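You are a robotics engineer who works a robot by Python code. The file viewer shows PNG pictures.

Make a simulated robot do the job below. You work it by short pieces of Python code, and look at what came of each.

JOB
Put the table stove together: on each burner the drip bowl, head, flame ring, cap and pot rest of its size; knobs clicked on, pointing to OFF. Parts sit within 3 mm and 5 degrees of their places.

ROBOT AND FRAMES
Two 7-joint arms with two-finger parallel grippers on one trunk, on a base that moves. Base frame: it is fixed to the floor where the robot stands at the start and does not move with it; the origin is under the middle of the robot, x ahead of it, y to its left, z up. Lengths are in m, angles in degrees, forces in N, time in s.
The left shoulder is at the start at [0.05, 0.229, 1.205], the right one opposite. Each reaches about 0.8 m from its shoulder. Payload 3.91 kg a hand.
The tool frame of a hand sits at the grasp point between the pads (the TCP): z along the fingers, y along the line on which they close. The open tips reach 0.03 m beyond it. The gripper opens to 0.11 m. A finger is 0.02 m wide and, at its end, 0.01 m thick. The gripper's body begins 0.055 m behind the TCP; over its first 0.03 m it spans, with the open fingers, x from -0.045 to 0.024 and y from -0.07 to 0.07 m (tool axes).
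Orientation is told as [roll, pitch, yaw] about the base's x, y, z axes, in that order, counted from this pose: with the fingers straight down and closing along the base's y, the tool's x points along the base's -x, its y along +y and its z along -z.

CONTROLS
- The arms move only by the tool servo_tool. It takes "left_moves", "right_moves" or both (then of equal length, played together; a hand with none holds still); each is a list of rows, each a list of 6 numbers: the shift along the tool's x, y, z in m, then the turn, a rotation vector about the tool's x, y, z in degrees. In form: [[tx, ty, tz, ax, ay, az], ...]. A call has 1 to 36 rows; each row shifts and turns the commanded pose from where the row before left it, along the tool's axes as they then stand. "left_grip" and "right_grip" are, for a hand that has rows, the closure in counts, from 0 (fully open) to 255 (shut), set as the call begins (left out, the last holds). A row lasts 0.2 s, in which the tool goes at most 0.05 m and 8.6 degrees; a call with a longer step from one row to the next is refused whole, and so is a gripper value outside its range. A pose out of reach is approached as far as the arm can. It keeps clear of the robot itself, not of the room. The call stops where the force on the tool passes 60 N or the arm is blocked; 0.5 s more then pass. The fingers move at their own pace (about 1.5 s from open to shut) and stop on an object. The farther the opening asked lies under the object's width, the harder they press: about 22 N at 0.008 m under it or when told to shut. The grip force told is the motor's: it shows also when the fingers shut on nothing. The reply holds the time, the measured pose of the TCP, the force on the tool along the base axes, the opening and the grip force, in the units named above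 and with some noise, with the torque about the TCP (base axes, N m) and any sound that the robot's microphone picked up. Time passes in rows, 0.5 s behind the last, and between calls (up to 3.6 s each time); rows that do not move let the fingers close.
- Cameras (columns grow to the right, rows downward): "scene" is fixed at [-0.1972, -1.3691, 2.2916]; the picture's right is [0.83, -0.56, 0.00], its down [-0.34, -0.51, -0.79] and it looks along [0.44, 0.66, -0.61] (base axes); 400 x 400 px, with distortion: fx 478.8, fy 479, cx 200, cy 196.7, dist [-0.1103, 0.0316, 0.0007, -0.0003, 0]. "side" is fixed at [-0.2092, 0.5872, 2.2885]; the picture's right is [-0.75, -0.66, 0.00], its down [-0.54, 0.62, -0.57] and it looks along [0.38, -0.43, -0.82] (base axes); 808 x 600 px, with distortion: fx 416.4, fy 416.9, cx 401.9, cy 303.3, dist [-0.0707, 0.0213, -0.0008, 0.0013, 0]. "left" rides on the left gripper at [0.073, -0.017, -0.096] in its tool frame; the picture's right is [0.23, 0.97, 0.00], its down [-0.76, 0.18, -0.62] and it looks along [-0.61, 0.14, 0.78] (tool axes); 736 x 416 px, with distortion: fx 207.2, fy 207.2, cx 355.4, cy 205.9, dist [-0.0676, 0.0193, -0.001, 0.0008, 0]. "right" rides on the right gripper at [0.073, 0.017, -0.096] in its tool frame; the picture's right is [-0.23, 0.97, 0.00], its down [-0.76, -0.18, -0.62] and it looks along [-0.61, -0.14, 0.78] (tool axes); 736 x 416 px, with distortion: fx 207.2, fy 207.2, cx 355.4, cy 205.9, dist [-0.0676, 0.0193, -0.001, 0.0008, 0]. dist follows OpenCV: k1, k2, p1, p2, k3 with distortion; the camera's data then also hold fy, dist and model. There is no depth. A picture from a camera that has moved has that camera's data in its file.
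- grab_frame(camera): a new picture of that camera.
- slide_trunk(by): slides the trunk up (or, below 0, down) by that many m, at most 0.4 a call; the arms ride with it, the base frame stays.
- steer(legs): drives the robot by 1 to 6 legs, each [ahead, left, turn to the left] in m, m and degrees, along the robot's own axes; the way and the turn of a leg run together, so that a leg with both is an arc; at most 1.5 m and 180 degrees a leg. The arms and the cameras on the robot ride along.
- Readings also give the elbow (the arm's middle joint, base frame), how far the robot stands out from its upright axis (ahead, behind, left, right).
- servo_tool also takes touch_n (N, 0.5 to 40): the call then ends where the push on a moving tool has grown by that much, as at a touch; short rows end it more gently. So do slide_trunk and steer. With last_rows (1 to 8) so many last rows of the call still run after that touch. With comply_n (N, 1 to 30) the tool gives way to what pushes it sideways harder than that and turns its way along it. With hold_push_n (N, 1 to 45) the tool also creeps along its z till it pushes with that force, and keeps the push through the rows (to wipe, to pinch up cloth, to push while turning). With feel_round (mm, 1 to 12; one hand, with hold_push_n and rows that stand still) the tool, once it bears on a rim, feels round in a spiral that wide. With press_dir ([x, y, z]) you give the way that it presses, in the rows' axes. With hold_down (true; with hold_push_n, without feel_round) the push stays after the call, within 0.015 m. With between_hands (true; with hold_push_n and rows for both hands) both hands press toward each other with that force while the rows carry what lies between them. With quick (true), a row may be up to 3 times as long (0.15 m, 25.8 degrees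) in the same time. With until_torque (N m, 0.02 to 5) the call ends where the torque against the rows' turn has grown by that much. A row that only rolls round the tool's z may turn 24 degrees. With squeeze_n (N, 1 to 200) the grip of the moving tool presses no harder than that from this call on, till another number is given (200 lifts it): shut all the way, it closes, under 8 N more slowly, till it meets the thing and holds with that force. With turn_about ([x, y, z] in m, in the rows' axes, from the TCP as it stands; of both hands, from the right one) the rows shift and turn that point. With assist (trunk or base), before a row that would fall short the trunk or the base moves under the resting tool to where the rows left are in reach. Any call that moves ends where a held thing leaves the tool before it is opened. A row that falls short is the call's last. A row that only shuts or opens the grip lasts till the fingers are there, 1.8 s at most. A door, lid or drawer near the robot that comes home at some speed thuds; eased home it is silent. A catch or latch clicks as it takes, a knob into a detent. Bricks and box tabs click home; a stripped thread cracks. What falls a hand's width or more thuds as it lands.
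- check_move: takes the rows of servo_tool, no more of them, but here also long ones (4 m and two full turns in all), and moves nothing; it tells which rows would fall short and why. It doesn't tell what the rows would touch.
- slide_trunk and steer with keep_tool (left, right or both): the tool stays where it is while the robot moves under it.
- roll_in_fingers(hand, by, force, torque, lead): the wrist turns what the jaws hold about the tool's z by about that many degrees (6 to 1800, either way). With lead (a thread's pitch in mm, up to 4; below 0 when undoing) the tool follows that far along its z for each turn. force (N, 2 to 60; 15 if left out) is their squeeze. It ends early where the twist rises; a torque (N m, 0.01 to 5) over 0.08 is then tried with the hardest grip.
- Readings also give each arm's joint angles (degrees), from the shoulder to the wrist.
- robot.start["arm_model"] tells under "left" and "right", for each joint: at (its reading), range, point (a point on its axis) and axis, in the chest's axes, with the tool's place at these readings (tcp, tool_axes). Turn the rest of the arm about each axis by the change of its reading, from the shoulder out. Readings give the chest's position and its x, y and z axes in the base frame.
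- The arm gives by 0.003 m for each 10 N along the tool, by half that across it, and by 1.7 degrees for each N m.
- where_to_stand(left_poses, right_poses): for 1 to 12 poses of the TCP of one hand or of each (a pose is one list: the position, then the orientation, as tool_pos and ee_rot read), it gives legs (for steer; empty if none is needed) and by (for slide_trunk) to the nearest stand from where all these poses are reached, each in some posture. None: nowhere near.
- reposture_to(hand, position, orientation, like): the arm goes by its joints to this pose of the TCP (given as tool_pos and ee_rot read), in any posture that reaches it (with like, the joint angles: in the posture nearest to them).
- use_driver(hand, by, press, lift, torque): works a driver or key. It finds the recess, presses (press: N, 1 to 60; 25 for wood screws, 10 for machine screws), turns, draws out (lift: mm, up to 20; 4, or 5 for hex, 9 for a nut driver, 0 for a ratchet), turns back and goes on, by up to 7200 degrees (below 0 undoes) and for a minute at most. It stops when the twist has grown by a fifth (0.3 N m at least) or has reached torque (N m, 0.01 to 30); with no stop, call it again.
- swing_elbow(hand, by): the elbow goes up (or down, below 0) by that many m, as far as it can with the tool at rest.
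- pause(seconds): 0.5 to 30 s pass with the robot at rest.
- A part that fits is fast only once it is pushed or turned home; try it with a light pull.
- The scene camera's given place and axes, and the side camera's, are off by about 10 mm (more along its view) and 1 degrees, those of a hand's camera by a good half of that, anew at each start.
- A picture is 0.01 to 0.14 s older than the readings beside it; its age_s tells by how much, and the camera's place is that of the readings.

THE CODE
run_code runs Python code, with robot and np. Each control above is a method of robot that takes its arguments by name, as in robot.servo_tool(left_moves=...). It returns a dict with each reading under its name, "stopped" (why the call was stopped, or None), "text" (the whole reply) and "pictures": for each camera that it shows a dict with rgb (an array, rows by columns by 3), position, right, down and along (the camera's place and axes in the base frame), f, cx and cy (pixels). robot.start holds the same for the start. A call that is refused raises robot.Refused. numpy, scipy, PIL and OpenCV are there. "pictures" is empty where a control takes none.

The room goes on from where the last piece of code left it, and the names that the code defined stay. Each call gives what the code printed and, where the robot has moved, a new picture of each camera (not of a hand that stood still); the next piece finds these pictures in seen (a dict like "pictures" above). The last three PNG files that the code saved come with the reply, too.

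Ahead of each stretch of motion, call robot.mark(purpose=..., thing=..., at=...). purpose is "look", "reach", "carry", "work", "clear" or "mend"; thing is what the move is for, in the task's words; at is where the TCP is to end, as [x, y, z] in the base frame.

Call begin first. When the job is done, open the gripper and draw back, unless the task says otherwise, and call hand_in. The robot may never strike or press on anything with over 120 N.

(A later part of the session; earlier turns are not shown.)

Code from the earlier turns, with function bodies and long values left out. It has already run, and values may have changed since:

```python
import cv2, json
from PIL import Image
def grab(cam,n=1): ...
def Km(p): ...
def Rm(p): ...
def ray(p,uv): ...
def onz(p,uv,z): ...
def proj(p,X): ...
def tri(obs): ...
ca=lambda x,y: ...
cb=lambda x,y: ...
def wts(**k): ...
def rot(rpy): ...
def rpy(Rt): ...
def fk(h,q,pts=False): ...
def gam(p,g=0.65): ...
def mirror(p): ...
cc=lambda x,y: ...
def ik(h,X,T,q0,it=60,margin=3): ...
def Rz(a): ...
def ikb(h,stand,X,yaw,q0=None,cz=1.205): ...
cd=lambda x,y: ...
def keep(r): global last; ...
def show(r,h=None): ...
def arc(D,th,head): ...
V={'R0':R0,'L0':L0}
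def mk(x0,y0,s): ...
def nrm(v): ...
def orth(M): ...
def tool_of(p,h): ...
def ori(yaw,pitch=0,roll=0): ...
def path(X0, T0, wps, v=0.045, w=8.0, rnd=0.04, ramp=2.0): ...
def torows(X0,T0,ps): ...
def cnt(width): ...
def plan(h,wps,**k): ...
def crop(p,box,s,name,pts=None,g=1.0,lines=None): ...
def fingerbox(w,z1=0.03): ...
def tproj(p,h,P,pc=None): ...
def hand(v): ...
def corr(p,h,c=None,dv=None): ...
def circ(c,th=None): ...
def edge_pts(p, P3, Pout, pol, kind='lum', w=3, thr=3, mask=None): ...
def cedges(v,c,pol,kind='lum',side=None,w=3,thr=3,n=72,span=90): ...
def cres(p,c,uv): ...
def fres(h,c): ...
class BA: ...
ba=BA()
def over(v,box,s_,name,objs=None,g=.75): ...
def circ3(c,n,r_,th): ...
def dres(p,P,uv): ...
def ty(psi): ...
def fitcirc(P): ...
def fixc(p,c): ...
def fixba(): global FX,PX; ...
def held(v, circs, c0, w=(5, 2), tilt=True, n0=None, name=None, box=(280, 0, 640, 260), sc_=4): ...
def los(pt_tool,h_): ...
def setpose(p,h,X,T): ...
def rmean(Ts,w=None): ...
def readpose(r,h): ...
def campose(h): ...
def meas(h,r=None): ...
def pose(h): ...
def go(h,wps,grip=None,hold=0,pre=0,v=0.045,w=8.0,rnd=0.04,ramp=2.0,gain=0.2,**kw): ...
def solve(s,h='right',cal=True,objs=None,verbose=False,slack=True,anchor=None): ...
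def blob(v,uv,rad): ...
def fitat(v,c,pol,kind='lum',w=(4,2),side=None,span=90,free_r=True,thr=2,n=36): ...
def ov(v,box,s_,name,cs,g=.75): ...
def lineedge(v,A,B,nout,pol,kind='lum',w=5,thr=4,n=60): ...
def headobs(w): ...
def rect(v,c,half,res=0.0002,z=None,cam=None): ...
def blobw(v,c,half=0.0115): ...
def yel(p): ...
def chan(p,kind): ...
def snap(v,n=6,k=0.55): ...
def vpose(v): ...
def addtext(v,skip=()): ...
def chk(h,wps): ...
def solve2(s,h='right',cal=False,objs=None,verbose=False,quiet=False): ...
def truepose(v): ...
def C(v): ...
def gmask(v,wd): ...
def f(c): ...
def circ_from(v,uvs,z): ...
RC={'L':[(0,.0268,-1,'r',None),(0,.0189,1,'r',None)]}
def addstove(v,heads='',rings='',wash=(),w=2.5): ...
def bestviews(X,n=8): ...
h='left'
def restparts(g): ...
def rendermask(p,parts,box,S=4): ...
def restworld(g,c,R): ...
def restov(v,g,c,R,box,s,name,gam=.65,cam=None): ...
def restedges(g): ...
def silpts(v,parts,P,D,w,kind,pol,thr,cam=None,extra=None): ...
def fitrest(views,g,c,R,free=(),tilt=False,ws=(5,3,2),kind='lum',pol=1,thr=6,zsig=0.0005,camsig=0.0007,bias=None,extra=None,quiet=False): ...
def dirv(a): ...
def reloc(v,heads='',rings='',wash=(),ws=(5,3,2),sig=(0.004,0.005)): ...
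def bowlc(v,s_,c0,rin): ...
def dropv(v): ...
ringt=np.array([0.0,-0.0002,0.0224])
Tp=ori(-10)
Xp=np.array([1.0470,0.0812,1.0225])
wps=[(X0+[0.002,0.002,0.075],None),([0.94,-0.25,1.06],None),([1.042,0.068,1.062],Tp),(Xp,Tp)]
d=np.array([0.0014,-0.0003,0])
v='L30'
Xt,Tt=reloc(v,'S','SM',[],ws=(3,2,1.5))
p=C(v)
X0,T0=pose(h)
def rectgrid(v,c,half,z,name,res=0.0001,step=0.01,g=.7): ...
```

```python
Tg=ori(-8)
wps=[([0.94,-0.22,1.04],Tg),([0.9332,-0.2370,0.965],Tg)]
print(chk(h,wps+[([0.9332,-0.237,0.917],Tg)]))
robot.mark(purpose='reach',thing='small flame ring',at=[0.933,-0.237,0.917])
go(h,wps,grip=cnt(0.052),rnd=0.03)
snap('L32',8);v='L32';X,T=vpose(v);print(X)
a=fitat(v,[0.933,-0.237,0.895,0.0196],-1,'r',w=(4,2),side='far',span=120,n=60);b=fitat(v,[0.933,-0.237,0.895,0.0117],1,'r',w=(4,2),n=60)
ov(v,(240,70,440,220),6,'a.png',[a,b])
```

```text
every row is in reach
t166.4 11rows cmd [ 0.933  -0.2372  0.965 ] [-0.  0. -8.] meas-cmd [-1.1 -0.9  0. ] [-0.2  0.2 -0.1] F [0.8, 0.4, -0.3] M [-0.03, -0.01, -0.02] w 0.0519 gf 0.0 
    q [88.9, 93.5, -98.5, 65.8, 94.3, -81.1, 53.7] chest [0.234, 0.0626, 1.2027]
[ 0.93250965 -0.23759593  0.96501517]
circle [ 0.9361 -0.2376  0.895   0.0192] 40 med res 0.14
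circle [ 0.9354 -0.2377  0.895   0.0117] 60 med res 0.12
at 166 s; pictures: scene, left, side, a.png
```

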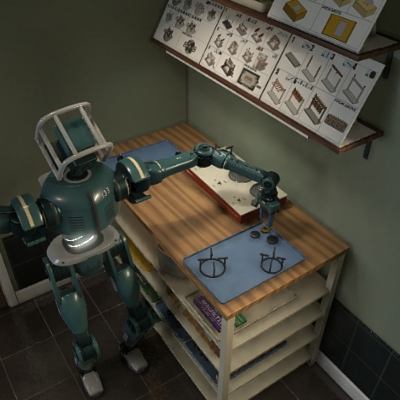

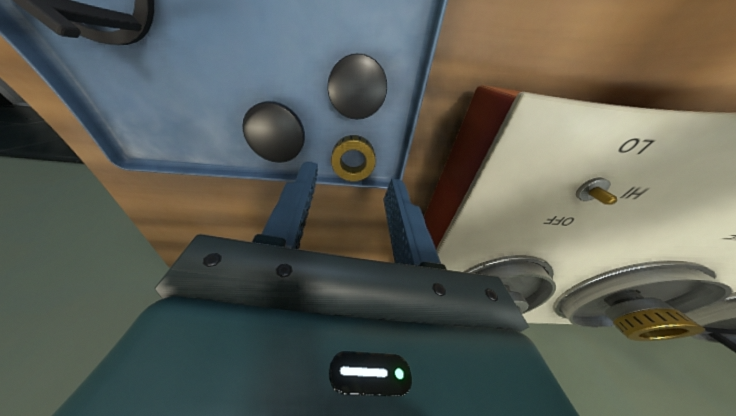

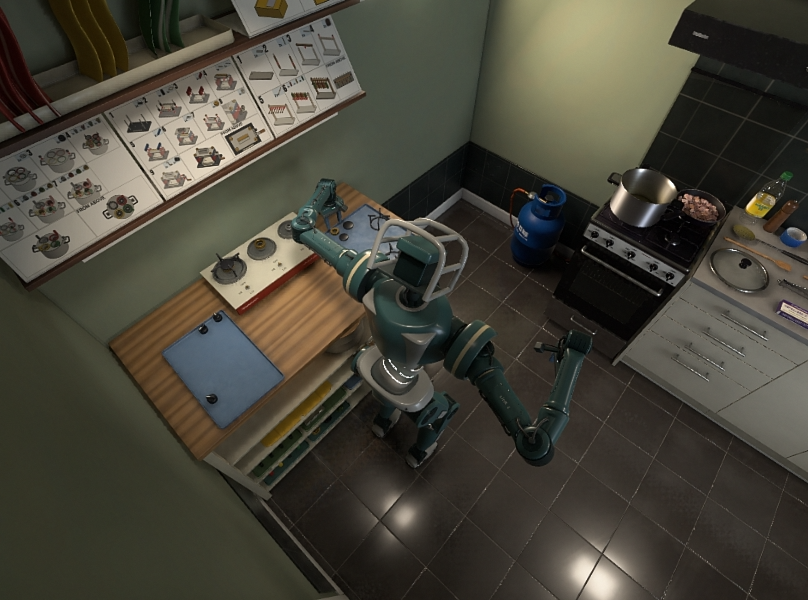

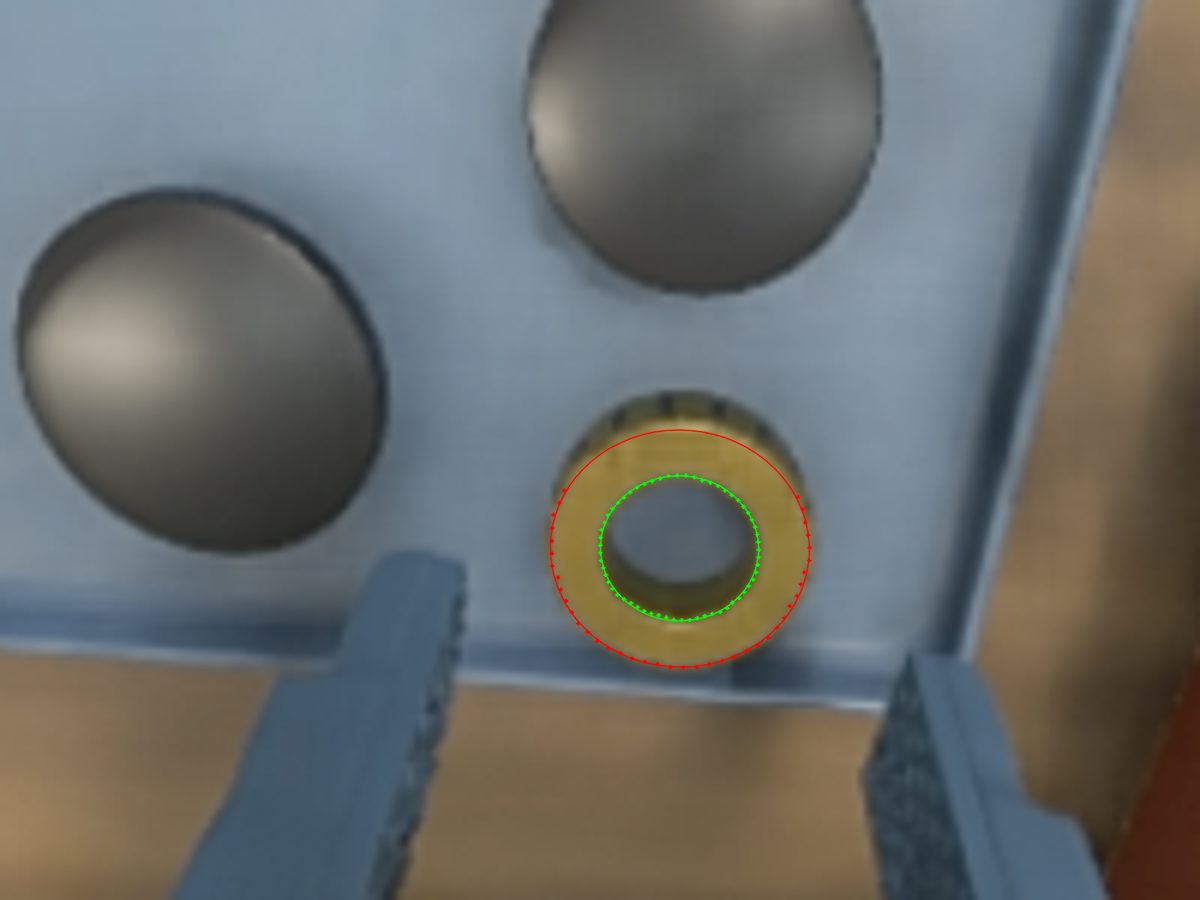

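```python
Xt,Tt=reloc(v,'','M',[3],ws=(4,2))
b=fitat(v,[0.933,-0.237,0.895,0.0117],1,'r',w=(4,2),n=60)
d=b[0][:3]-Xt;print(d)
X0,T0=pose(h)
go(h,[(X0+[d[0]*.9,d[1],0.9172-Xt[2]-0.0002],None)],v=0.025,ramp=1.5)
snap('L33',8)
RC['S']=[(0,0.0195,-1,'r',None),(0,0.0117,1,'r',None)]
ct,nt=held('L33',RC['S'],[0,0,0.0225],tilt=False,name='a.png',box=(280,110,430,240),sc_=6)
```

```text
[]
[('LO3', [-2.1, 2.0]), ('OFF3', [-1.3, 1.1])]
   L32 bM ring 46 mean -0.01 rms 0.13
   L32 k3 wash 17 mean 0.02 rms 0.12
   L32 LO3 [-0. -0.]
   L32 OFF3 [ 0.3 -0.3]
L32 offset [-4.6 -1.8  0.4] [ 0.15 -0.18  0.05]
tool [ 0.9279 -0.2394  0.9654] [ 0.02 -0.03 -7.98] CMD [ 0.933  -0.2372  0.965 ]
circle [ 0.9312 -0.2393  0.895   0.0117] 60 med res 0.11
[ 0.00329943  0.00014248 -0.07042962]
t167.6 4rows cmd [ 0.9361 -0.2372  0.9166] [-0.1  0.1 -8. ] meas-cmd [ 0.6 -0.7 -0.1] [-0.2  0.1 -0.1] F [-0.3, 0.5, 1.0] M [0.0, -0.02, 0.01] w 0.0519 gf 0.1 
    q [83.0, 90.5, -103.6, 61.6, 100.5, -71.8, 51.2] chest [0.234, 0.0627, 1.2027]
held centre(tool) [0.0019 0.0004 0.0203] tilt deg(tool x,y) [ 0.1  -0.18] med res 0.29 world [ 0.9344 -0.2368  0.8962]
at 168 s; pictures: scene, left, side, a.png
```

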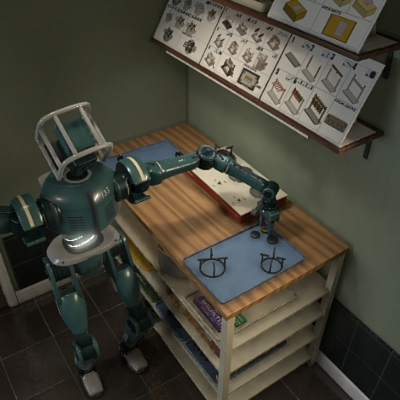

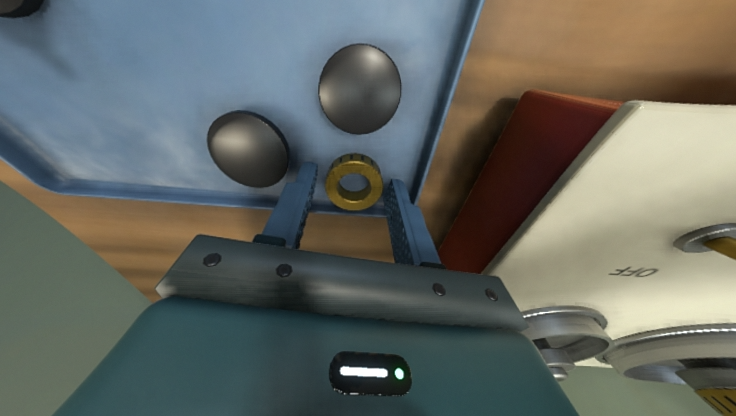

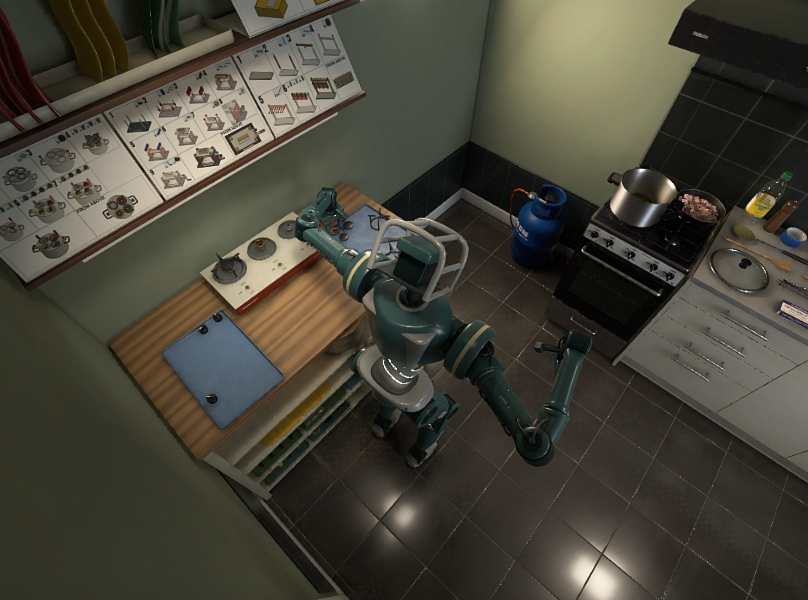

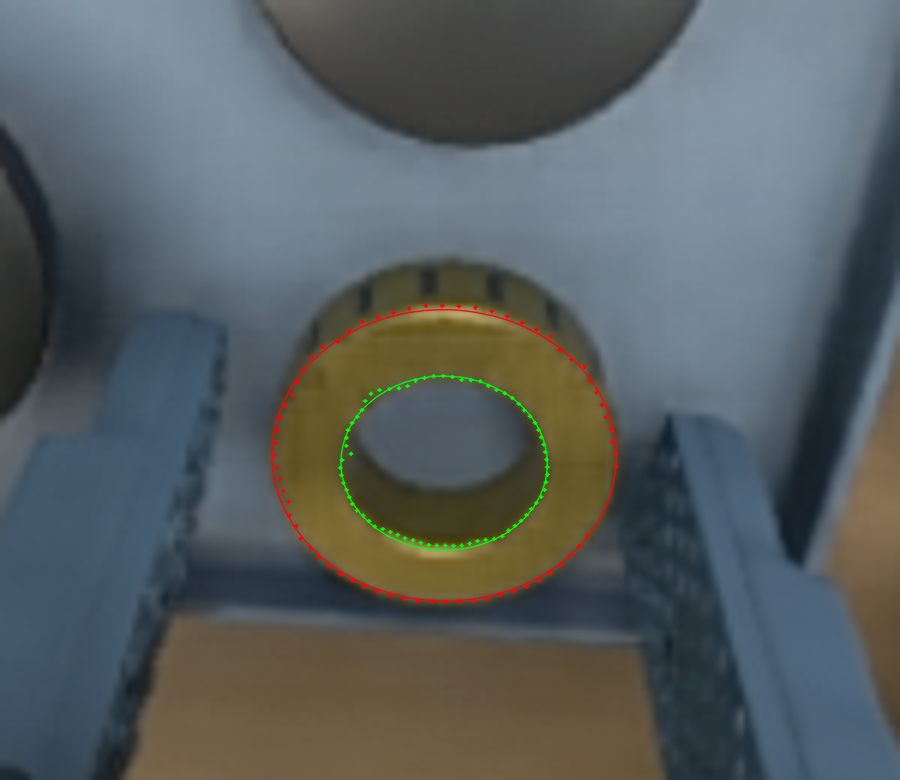

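```python
go(h,[],grip=255,hold=1)
snap('L34',8)
ct,nt=held('L34',RC['S'],[0,0,0.0225],tilt=False,name='a.png',box=(280,110,430,240),sc_=6)
ringt=los(ct,0.0218-ct[2]);print(ringt)
for vv in('L32','L34'):
  for c0 in([0.9135,-0.306,0.893,0.025],[0.874,-0.2395,0.893,0.0215]):
    c,uv=fitat(vv,c0,1,'lum',w=(6,3,2),side='far',span=120,thr=3,n=60)
```

```text
t168.1 1rows cmd [ 0.9361 -0.2372  0.9166] [-0.1  0.1 -8. ] meas-cmd [0.1 0.7 0.4] [-0.1  0.1 -0.1] F [0.0, 0.2, 0.3] M [-0.03, -0.04, -0.01] w 0.0395 gf 22.3 
    q [83.0, 90.6, -103.5, 61.7, 100.4, -72.0, 51.2] chest [0.234, 0.0626, 1.2027]
held centre(tool) [ 0.0026 -0.0005  0.0198] tilt deg(tool x,y) [ 0.11 -0.17] med res 0.3 world [ 0.9335 -0.237   0.897 ]
[ 0.00129623 -0.00021908  0.0218    ]
circle [ 0.9128 -0.3078  0.893   0.0254] 40 med res 0.07
circle [ 0.873  -0.2409  0.893   0.0222] 40 med res 0.15
circle [ 0.9162 -0.3048  0.893   0.0253] 40 med res 0.10
circle [ 0.8766 -0.2376  0.893   0.0221] 40 med res 0.12
at 168 s; pictures: scene, left, side, a.png
```

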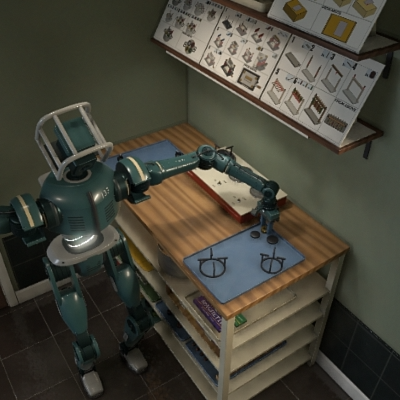

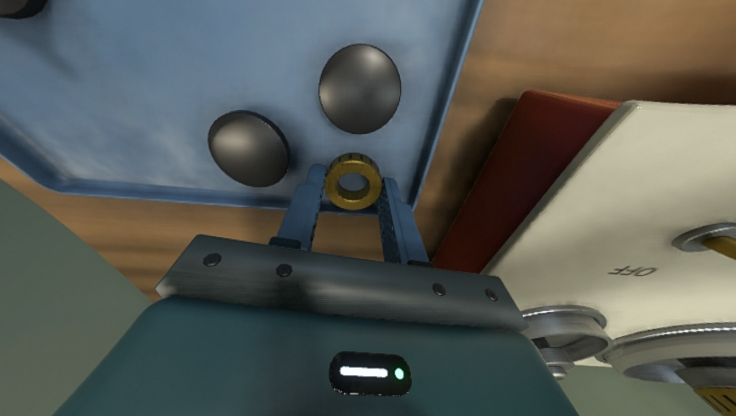

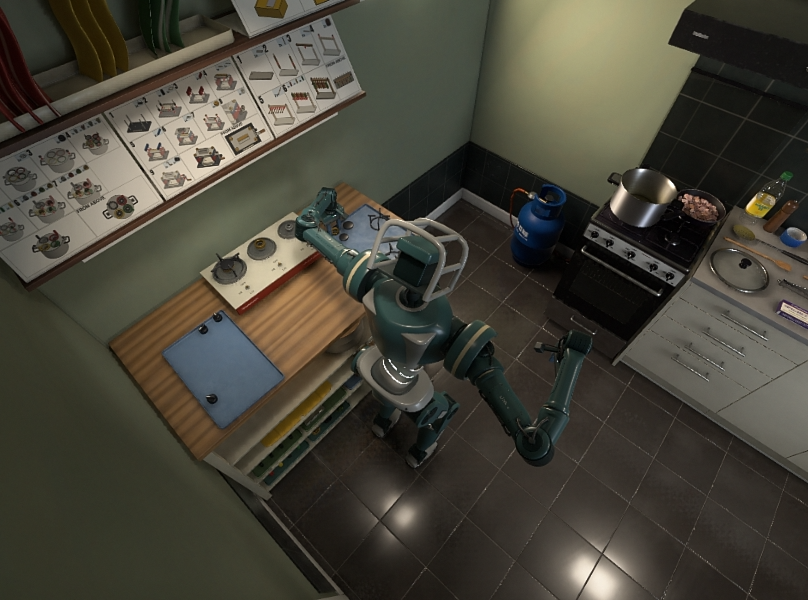

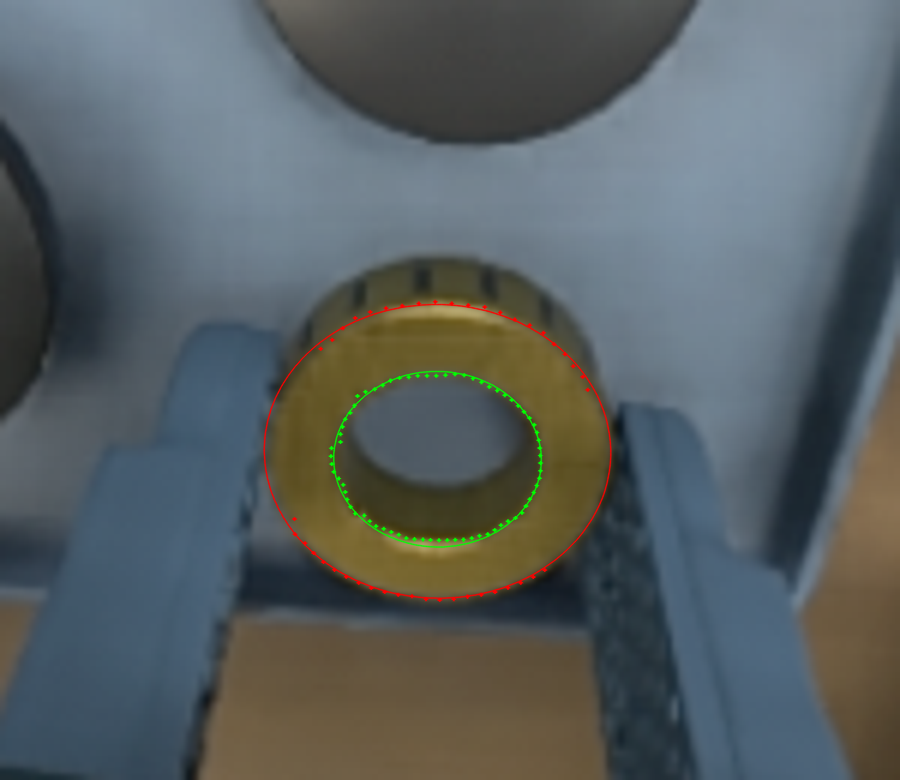

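```python
X0,T0=pose(h);Tp=ori(-8)
Xp=np.array([1.0442,-0.0730,1.0218])
wps=[(X0+[0.0,0.0,0.115],None),([1.038,-0.082,1.058],Tp),(Xp,Tp)]
print(chk(h,wps))
robot.mark(purpose='carry',thing='small flame ring',at=[1.042,-0.0738,1.009])
go(h,wps,rnd=0.03,hold=1)
snap('L35',8);v='L35'
ba.DD[v]=np.r_[-0.002,-0.0007,-0.0015,0,0,0]
Xt,Tt=reloc(v,'M','SM',[],ws=(3,2,1.5));print('ring',Xt+Tt@ringt,ba.c('HS','dark'))
p=C(v)
crop(V[v],(290,100,420,230),8,'a.png',g=.65,lines=[proj(p,circ(np.r_[Xt+Tt@ringt,0.0117])),proj(p,circ(ba.c('HS','dark')))])
over(v,(200,0,736,250),2.6,'b.png',objs=['HM','bS','bM'])
```

```text
every row is in reach
t170.5 11rows cmd [ 1.0448 -0.073   1.0219] [-0.  0. -8.] meas-cmd [ 2.8 -0.1  0.4] [-0.1  0.  -0.1] F [0.0, 0.8, -1.1] M [-0.01, 0.05, 0.01] w 0.0395 gf 21.8 
    q [98.8, 100.0, -91.6, 37.9, 83.6, -93.1, 19.5] chest [0.2334, 0.0638, 1.2045]
[('OFF2', [2.4, -2.4])]
[('OFF2', [0.1, 0.1])]
[('OFF2', [0.1, 0.0])]
   L35 HM dark 20 mean 0.18 rms 0.30
   L35 bS ring 45 mean -0.15 rms 0.46
   L35 bM ring 46 mean -0.02 rms 0.26
   L35 OFF2 [-0.1 -0. ]
L35 offset [-1.1 -1.1 -2. ] [ 0.27 -0.22 -0.04]
tool [ 1.0448 -0.0741  1.0201] [ 0.23 -0.17 -8.13] CMD [ 1.0448 -0.073   1.0219]
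ring [ 1.04359165 -0.07410059  0.99827226] [ 1.0408747  -0.07349701  0.97841888  0.00681918]
at 171 s; pictures: scene, left, side, a.png, b.png
```

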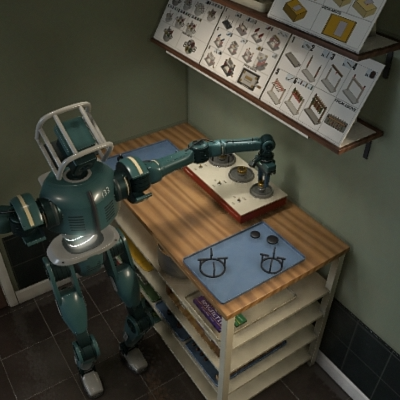

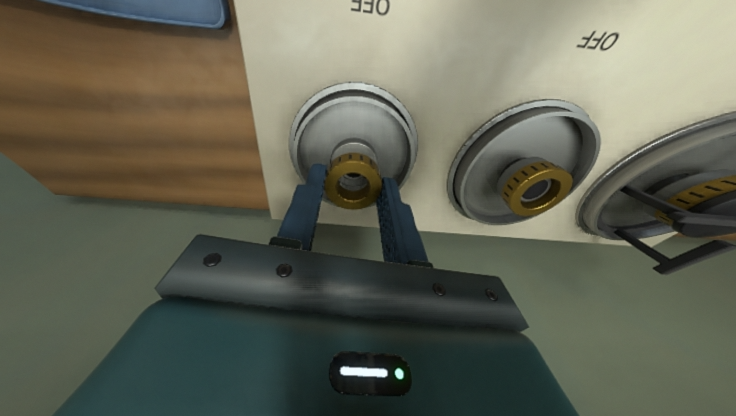

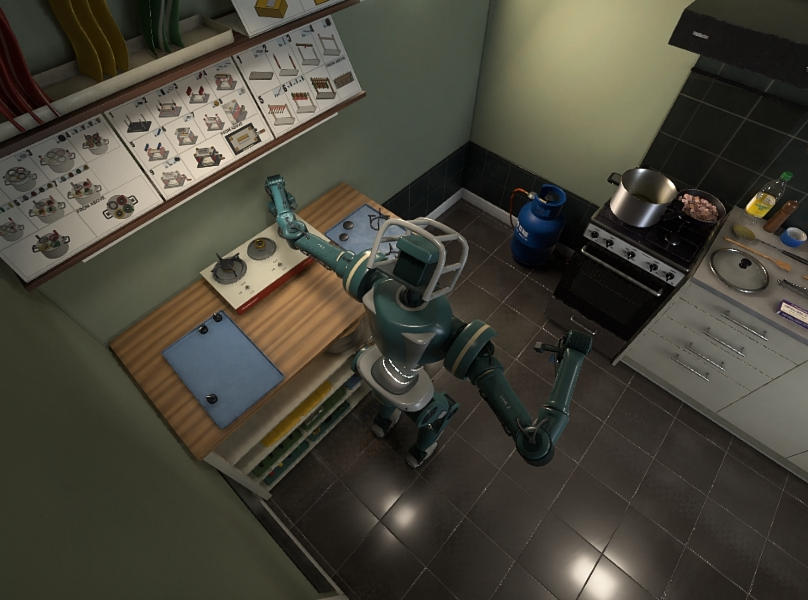

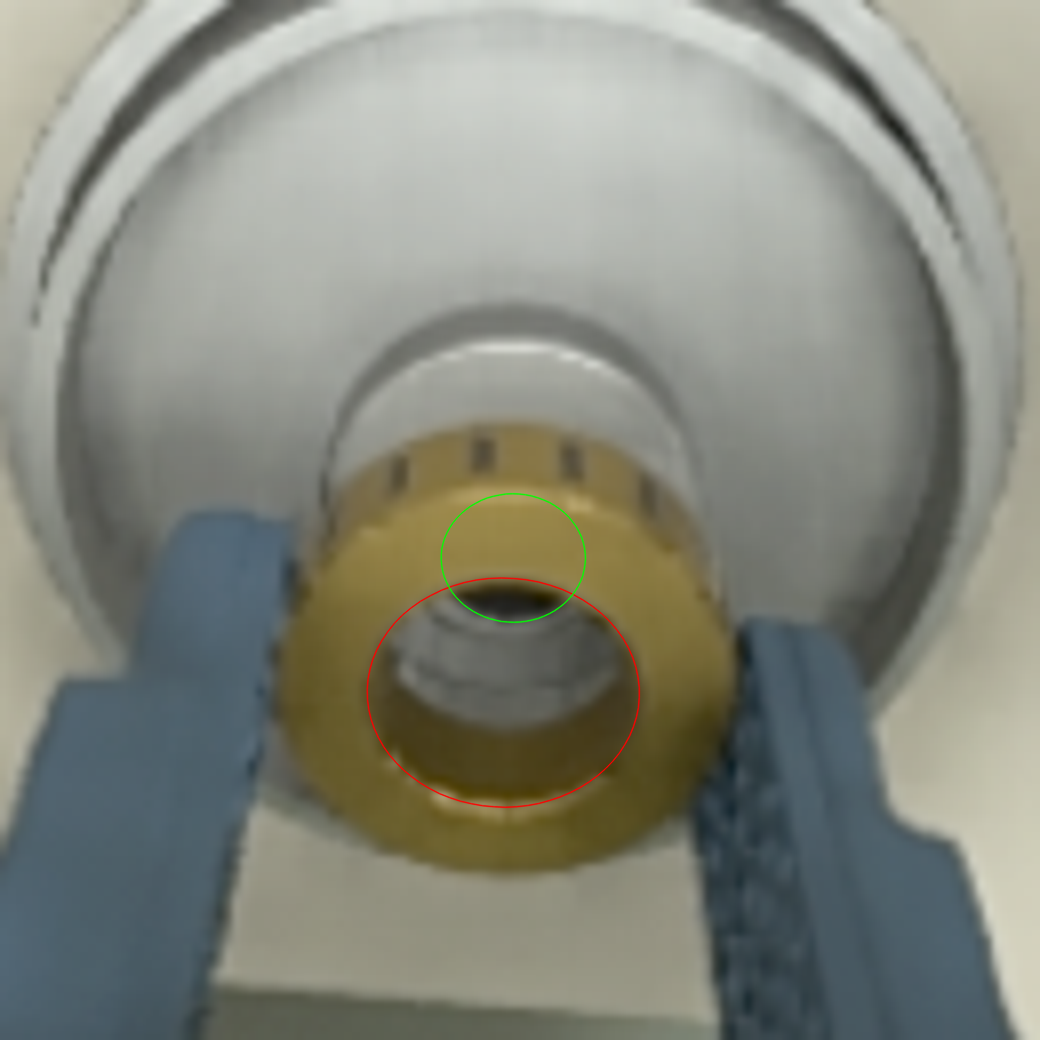

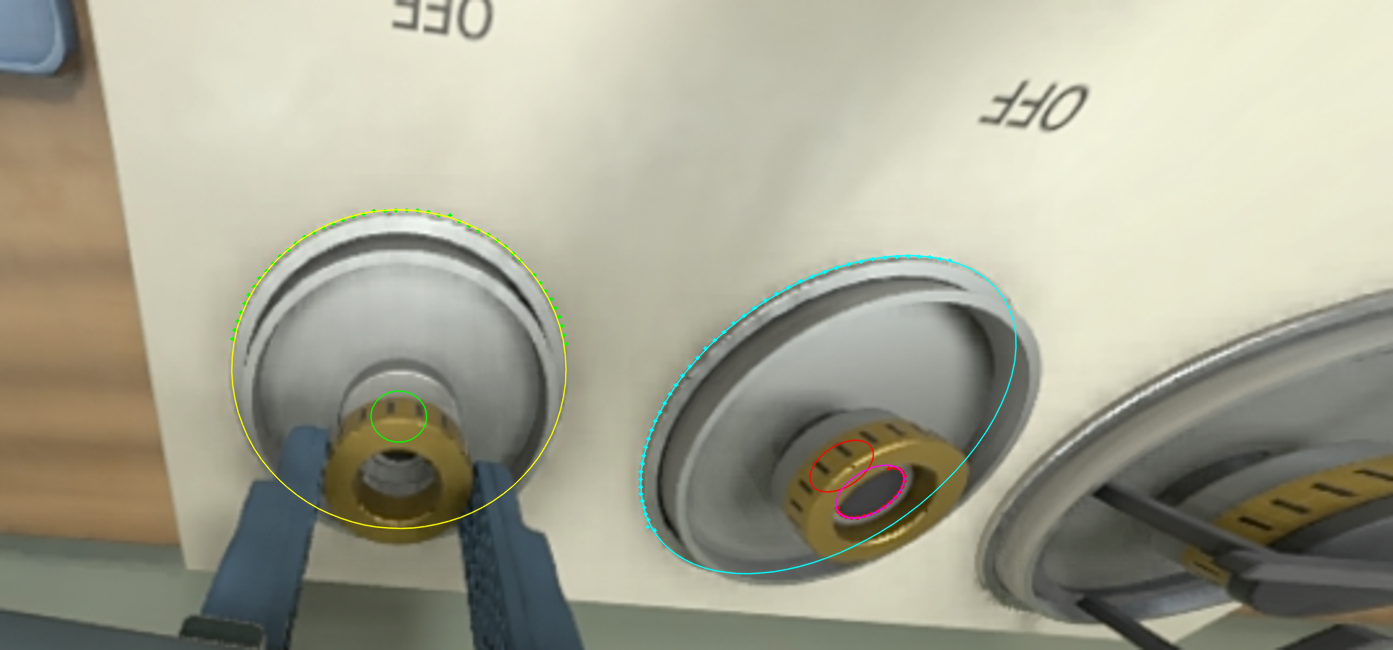

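```python
X0,T0=pose(h);d=np.array([-0.0018,0.0004,0])
go(h,[(X0+d+[0,0,-0.001],None),(X0+d+[0,0,-0.019],None)],v=0.004,ramp=0,rnd=0.001,touch_n=5)
snap('L36',8);v='L36'
ba.DD[v]=np.r_[-0.0012,-0.0007,-0.0015,0,0,0]
Xt,Tt=reloc(v,'M','SM',[],ws=(3,2,1.5));print('ring',Xt+Tt@ringt,ba.c('HS','dark'))
p=C(v)
crop(V[v],(290,100,420,230),8,'a.png',g=.65,lines=[proj(p,circ(np.r_[Xt+Tt@ringt,0.0117])),proj(p,circ(ba.c('HS','dark')))])
```

```text
t172.1 5rows cmd [ 1.043  -0.0726  1.0085] [-0.  0. -8.] meas-cmd [ 1.1  0.4 -0. ] [-0.   0.1 -0.1] F [1.4, -0.5, 0.6] M [-0.02, 0.01, 0.03] w 0.0394 gf 22.4 
    q [98.7, 101.2, -95.3, 40.2, 86.5, -90.7, 20.8] chest [0.2333, 0.0639, 1.2044]
    ["stopped in row 5 (left hand): the force on the tool changed by as much as was asked; the commanded pose now lies on the row's line, as far along as the tool got"]
[('OFF2', [-0.7, 2.0])]
[('OFF2', [0.2, 0.0])]
[('OFF2', [0.2, 0.0])]
   L36 HM dark 20 mean -0.18 rms 0.41
   L36 bS ring 46 mean -0.12 rms 0.38
   L36 bM ring 46 mean 0.06 rms 0.20
   L36 OFF2 [-0.2 -0. ]
L36 offset [-2.4 -1.2 -1.4] [ 0.16 -0.25 -0.01]
tool [ 1.0412 -0.0736  1.0071] [ 0.15 -0.19 -8.08] CMD [ 1.043  -0.0726  1.0085]
ring [ 1.03992266 -0.07357267  0.98528975] [ 1.04091921 -0.07349529  0.97840517  0.00681942]
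at 172 s; pictures: scene, left, side, a.png
```

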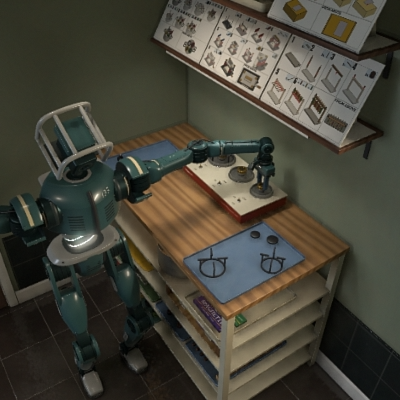

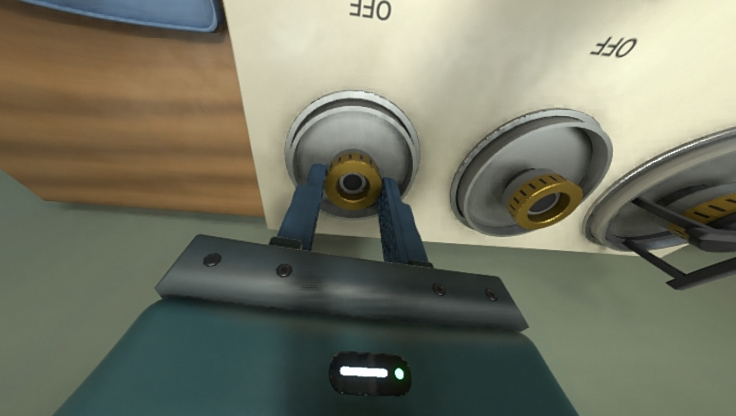

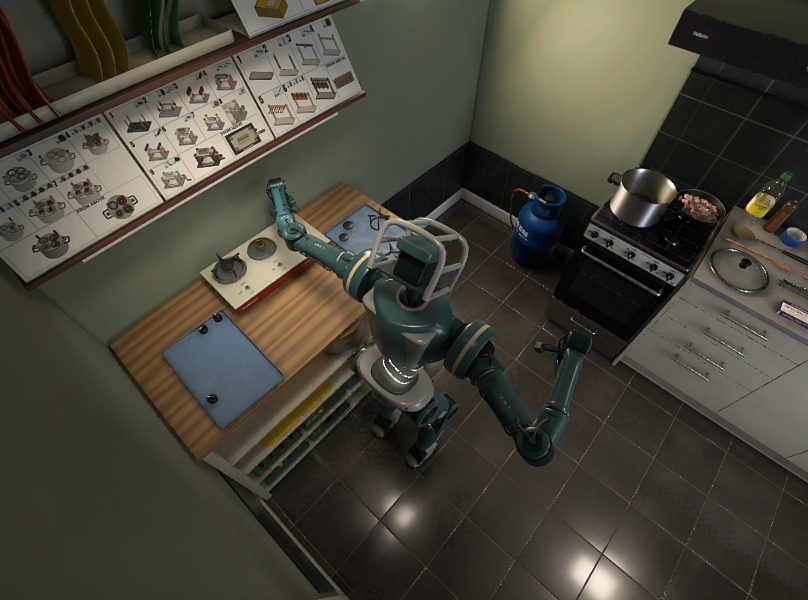

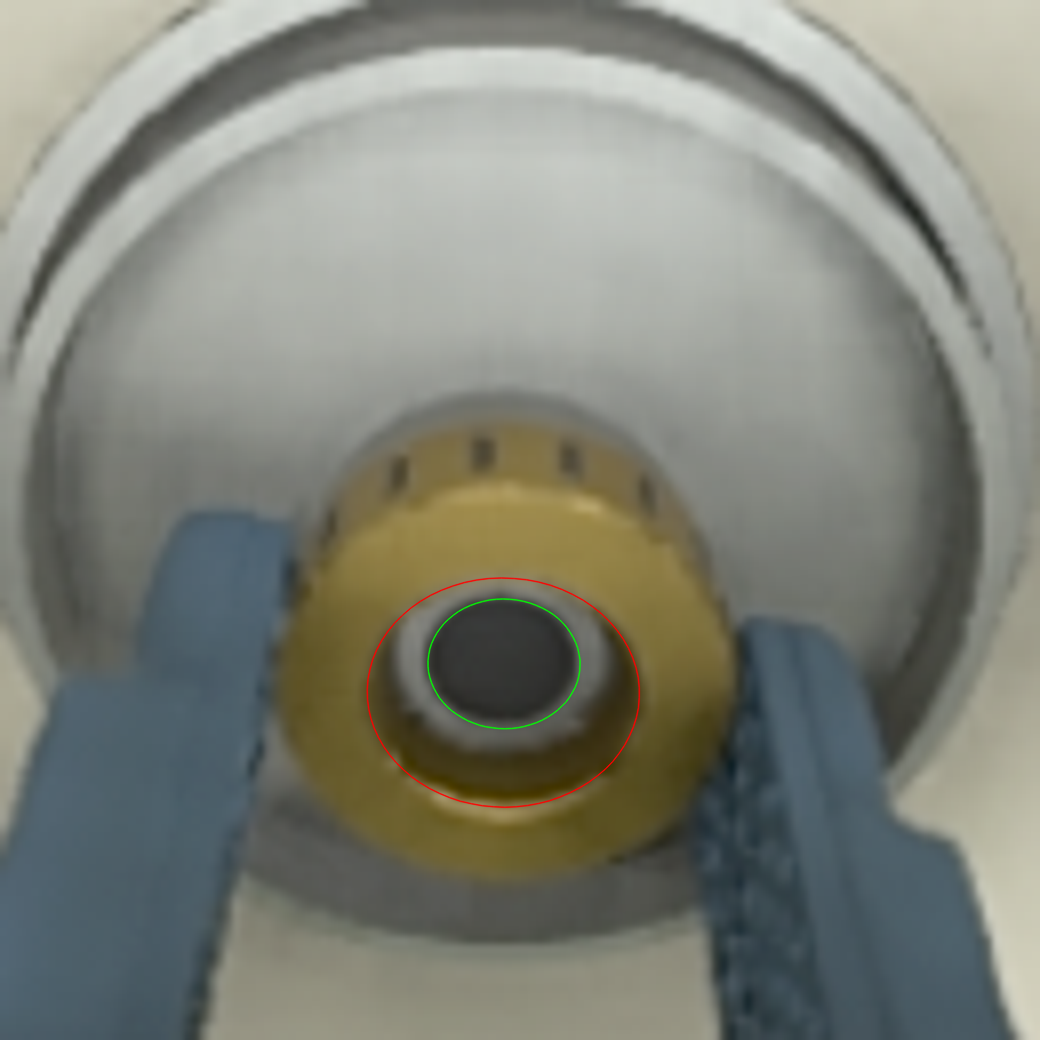

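```python
X0,T0=pose(h)
robot.mark(purpose='clear',thing='small flame ring',at=(X0+[0,0,.04]).tolist())
go(h,[(X0+[0,0,.04],None)],grip=cnt(0.066),pre=2,ramp=1.5)
snap('L37',8)
crop(V['L37'],(280,60,430,210),6,'b.png',g=.7)
robot.mark(purpose='reach',thing='medium cap',at=[0.915,-0.306,0.9165])
Tg=ori(-10)
go(h,[([0.924,-0.288,1.03],Tg),([0.9155,-0.3055,0.962],Tg)],rnd=0.03)
snap('L38',8);v='L38';X,T=vpose(v);print(X)
a=fitat(v,[0.9155,-0.3055,0.893,0.0253],1,'lum',w=(5,2),side='far',span=120,thr=3,n=60)
ov(v,(240,70,440,220),6,'a.png',[a])
```

```text
t173.7 5rows cmd [ 1.0427 -0.0725  1.0488] [-0.  0. -8.] meas-cmd [-1.2  0.5  1.4] [-0.1  0.  -0.1] F [-0.5, 0.3, 0.6] M [-0.02, 0.0, 0.04] w 0.0663 gf 0.0 
    q [97.3, 101.1, -83.0, 41.0, 78.5, -98.0, 20.8] chest [0.2334, 0.0638, 1.2044]
t176.0 9rows cmd [ 0.9154 -0.3056  0.9618] [  0.  -0. -10.] meas-cmd [-0.5 -0.4 -1.1] [ 0.2 -0.1  0.2] F [-1.3, 0.4, 0.3] M [-0.01, -0.01, -0.02] w 0.0663 gf 0.0 
    q [83.0, 81.8, -93.0, 56.7, 94.5, -81.3, 54.5] chest [0.2334, 0.0639, 1.2044]
[ 0.91521029 -0.30573634  0.96127752]
circle [ 0.9162 -0.3056  0.893   0.0257] 40 med res 0.08
at 176 s; pictures: scene, left, side, b.png, a.png
```

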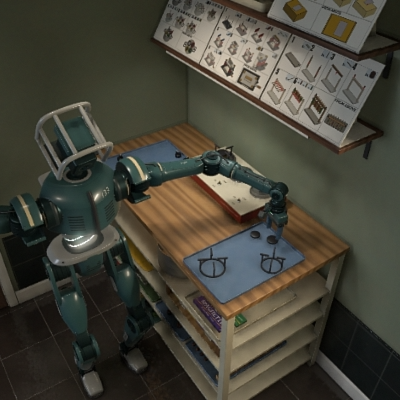

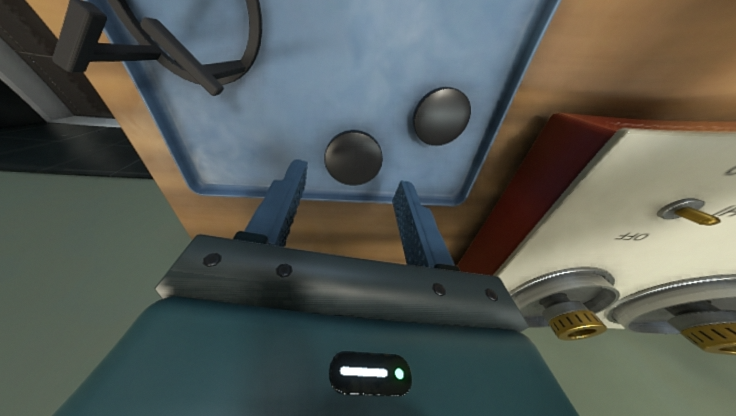

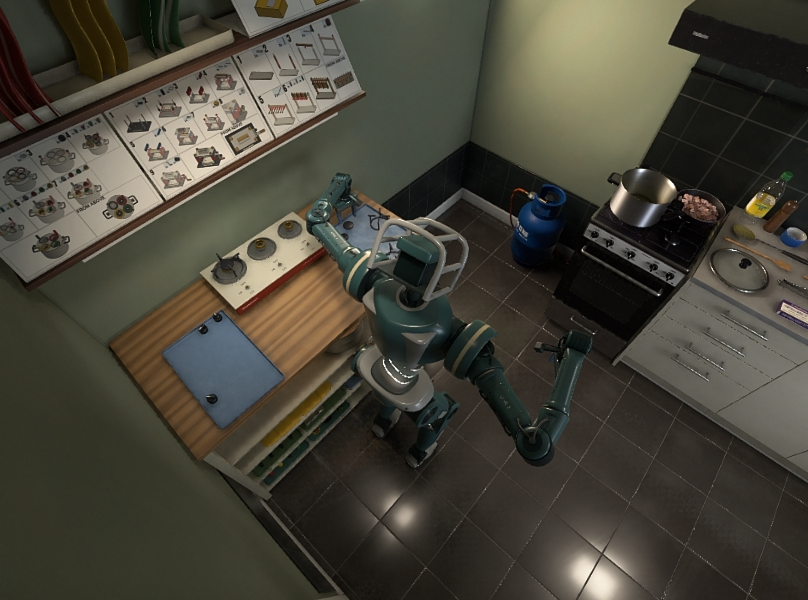

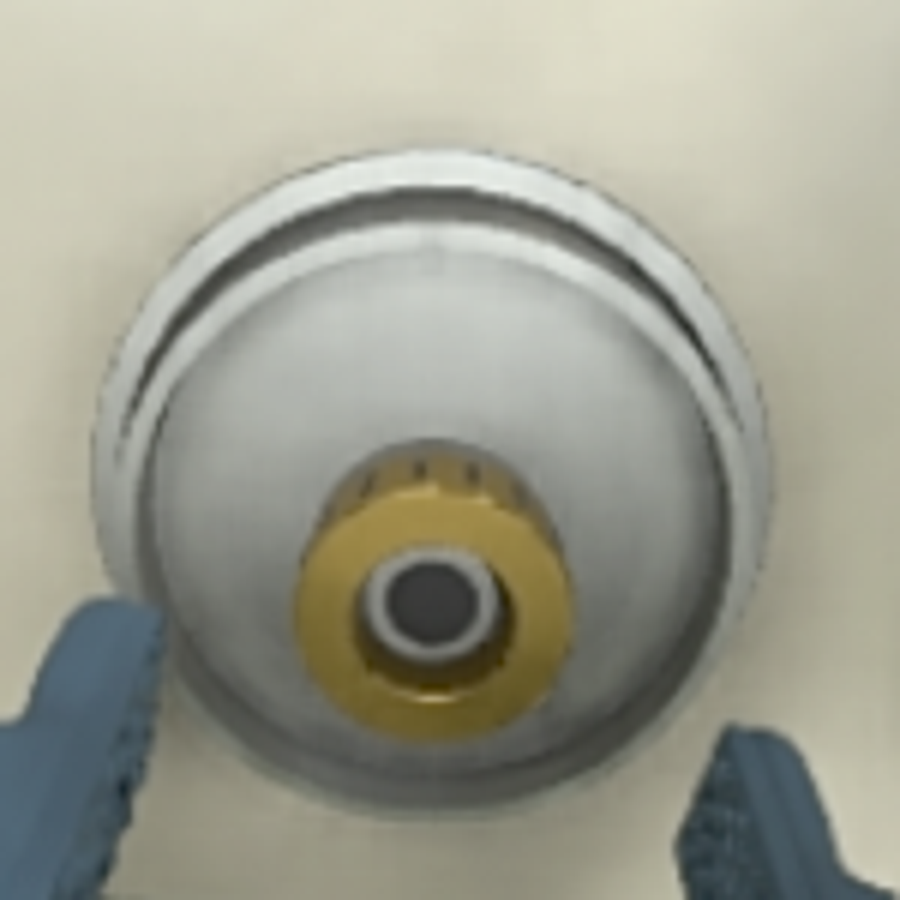

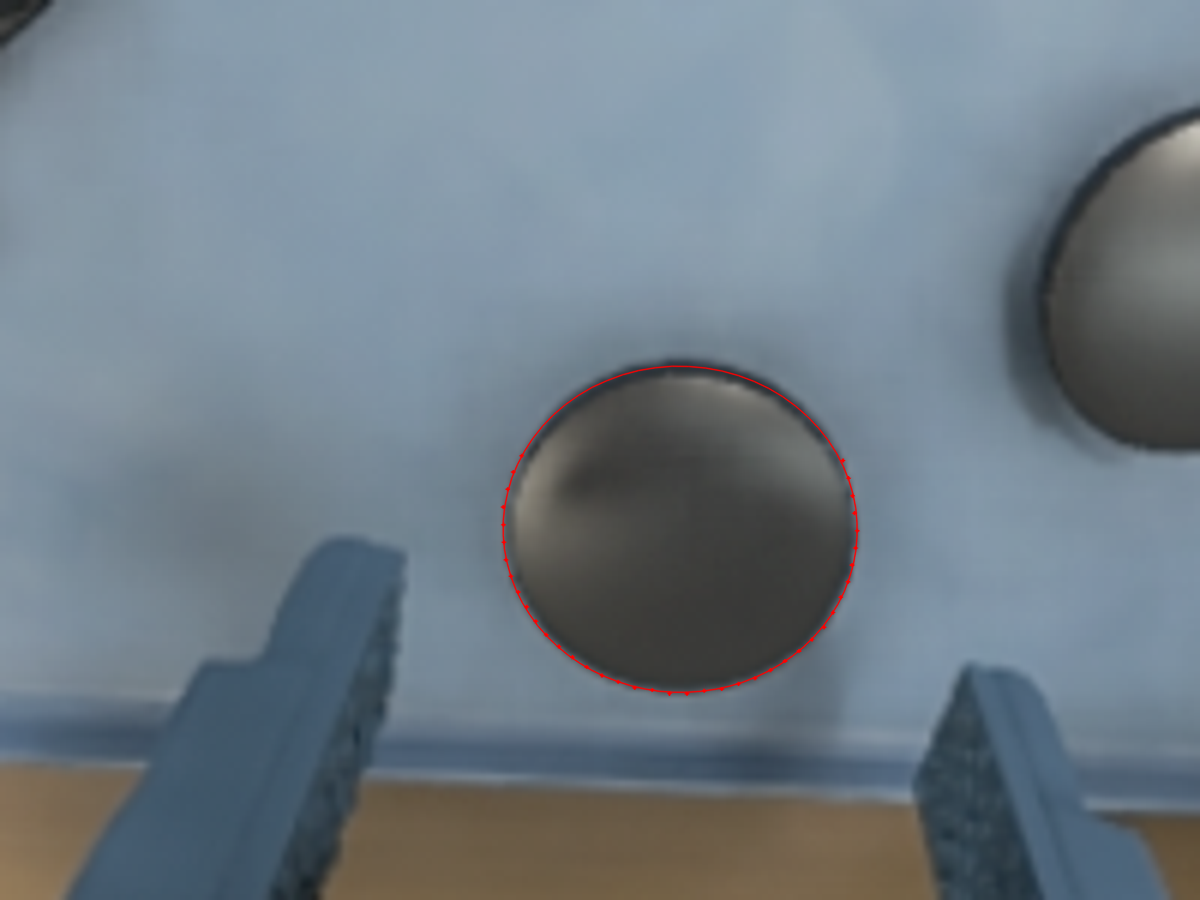

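```python
d=a[0][:3]-X
X0,T0=pose(h)
go(h,[(X0+[d[0]*.7,d[1],0.9163-X[2]],None)],v=0.025,ramp=1.5)
snap('L39',8)
ct,nt=held('L39',[(0,0.0251,-1,'r',None)],[0,0,0.023],tilt=False,w=(3,2),name='a.png',box=(280,110,430,240),sc_=6)
```

```text
t177.2 4rows cmd [ 0.9162 -0.3054  0.9166] [ 0.1 -0.  -9.9] meas-cmd [ 0.5  0.1 -1. ] [ 0.1 -0.1  0.1] F [0.3, 0.4, -0.2] M [0.02, -0.03, 0.0] w 0.0663 gf 0.1 
    q [80.6, 79.4, -100.4, 53.4, 100.4, -73.3, 52.6] chest [0.2334, 0.0639, 1.2047]
held centre(tool) [-0.0026 -0.0002  0.0286] tilt deg(tool x,y) [-0.08  0.09] med res 0.14 world [ 0.919  -0.3059  0.8875]
at 177 s; pictures: scene, left, side, a.png
```

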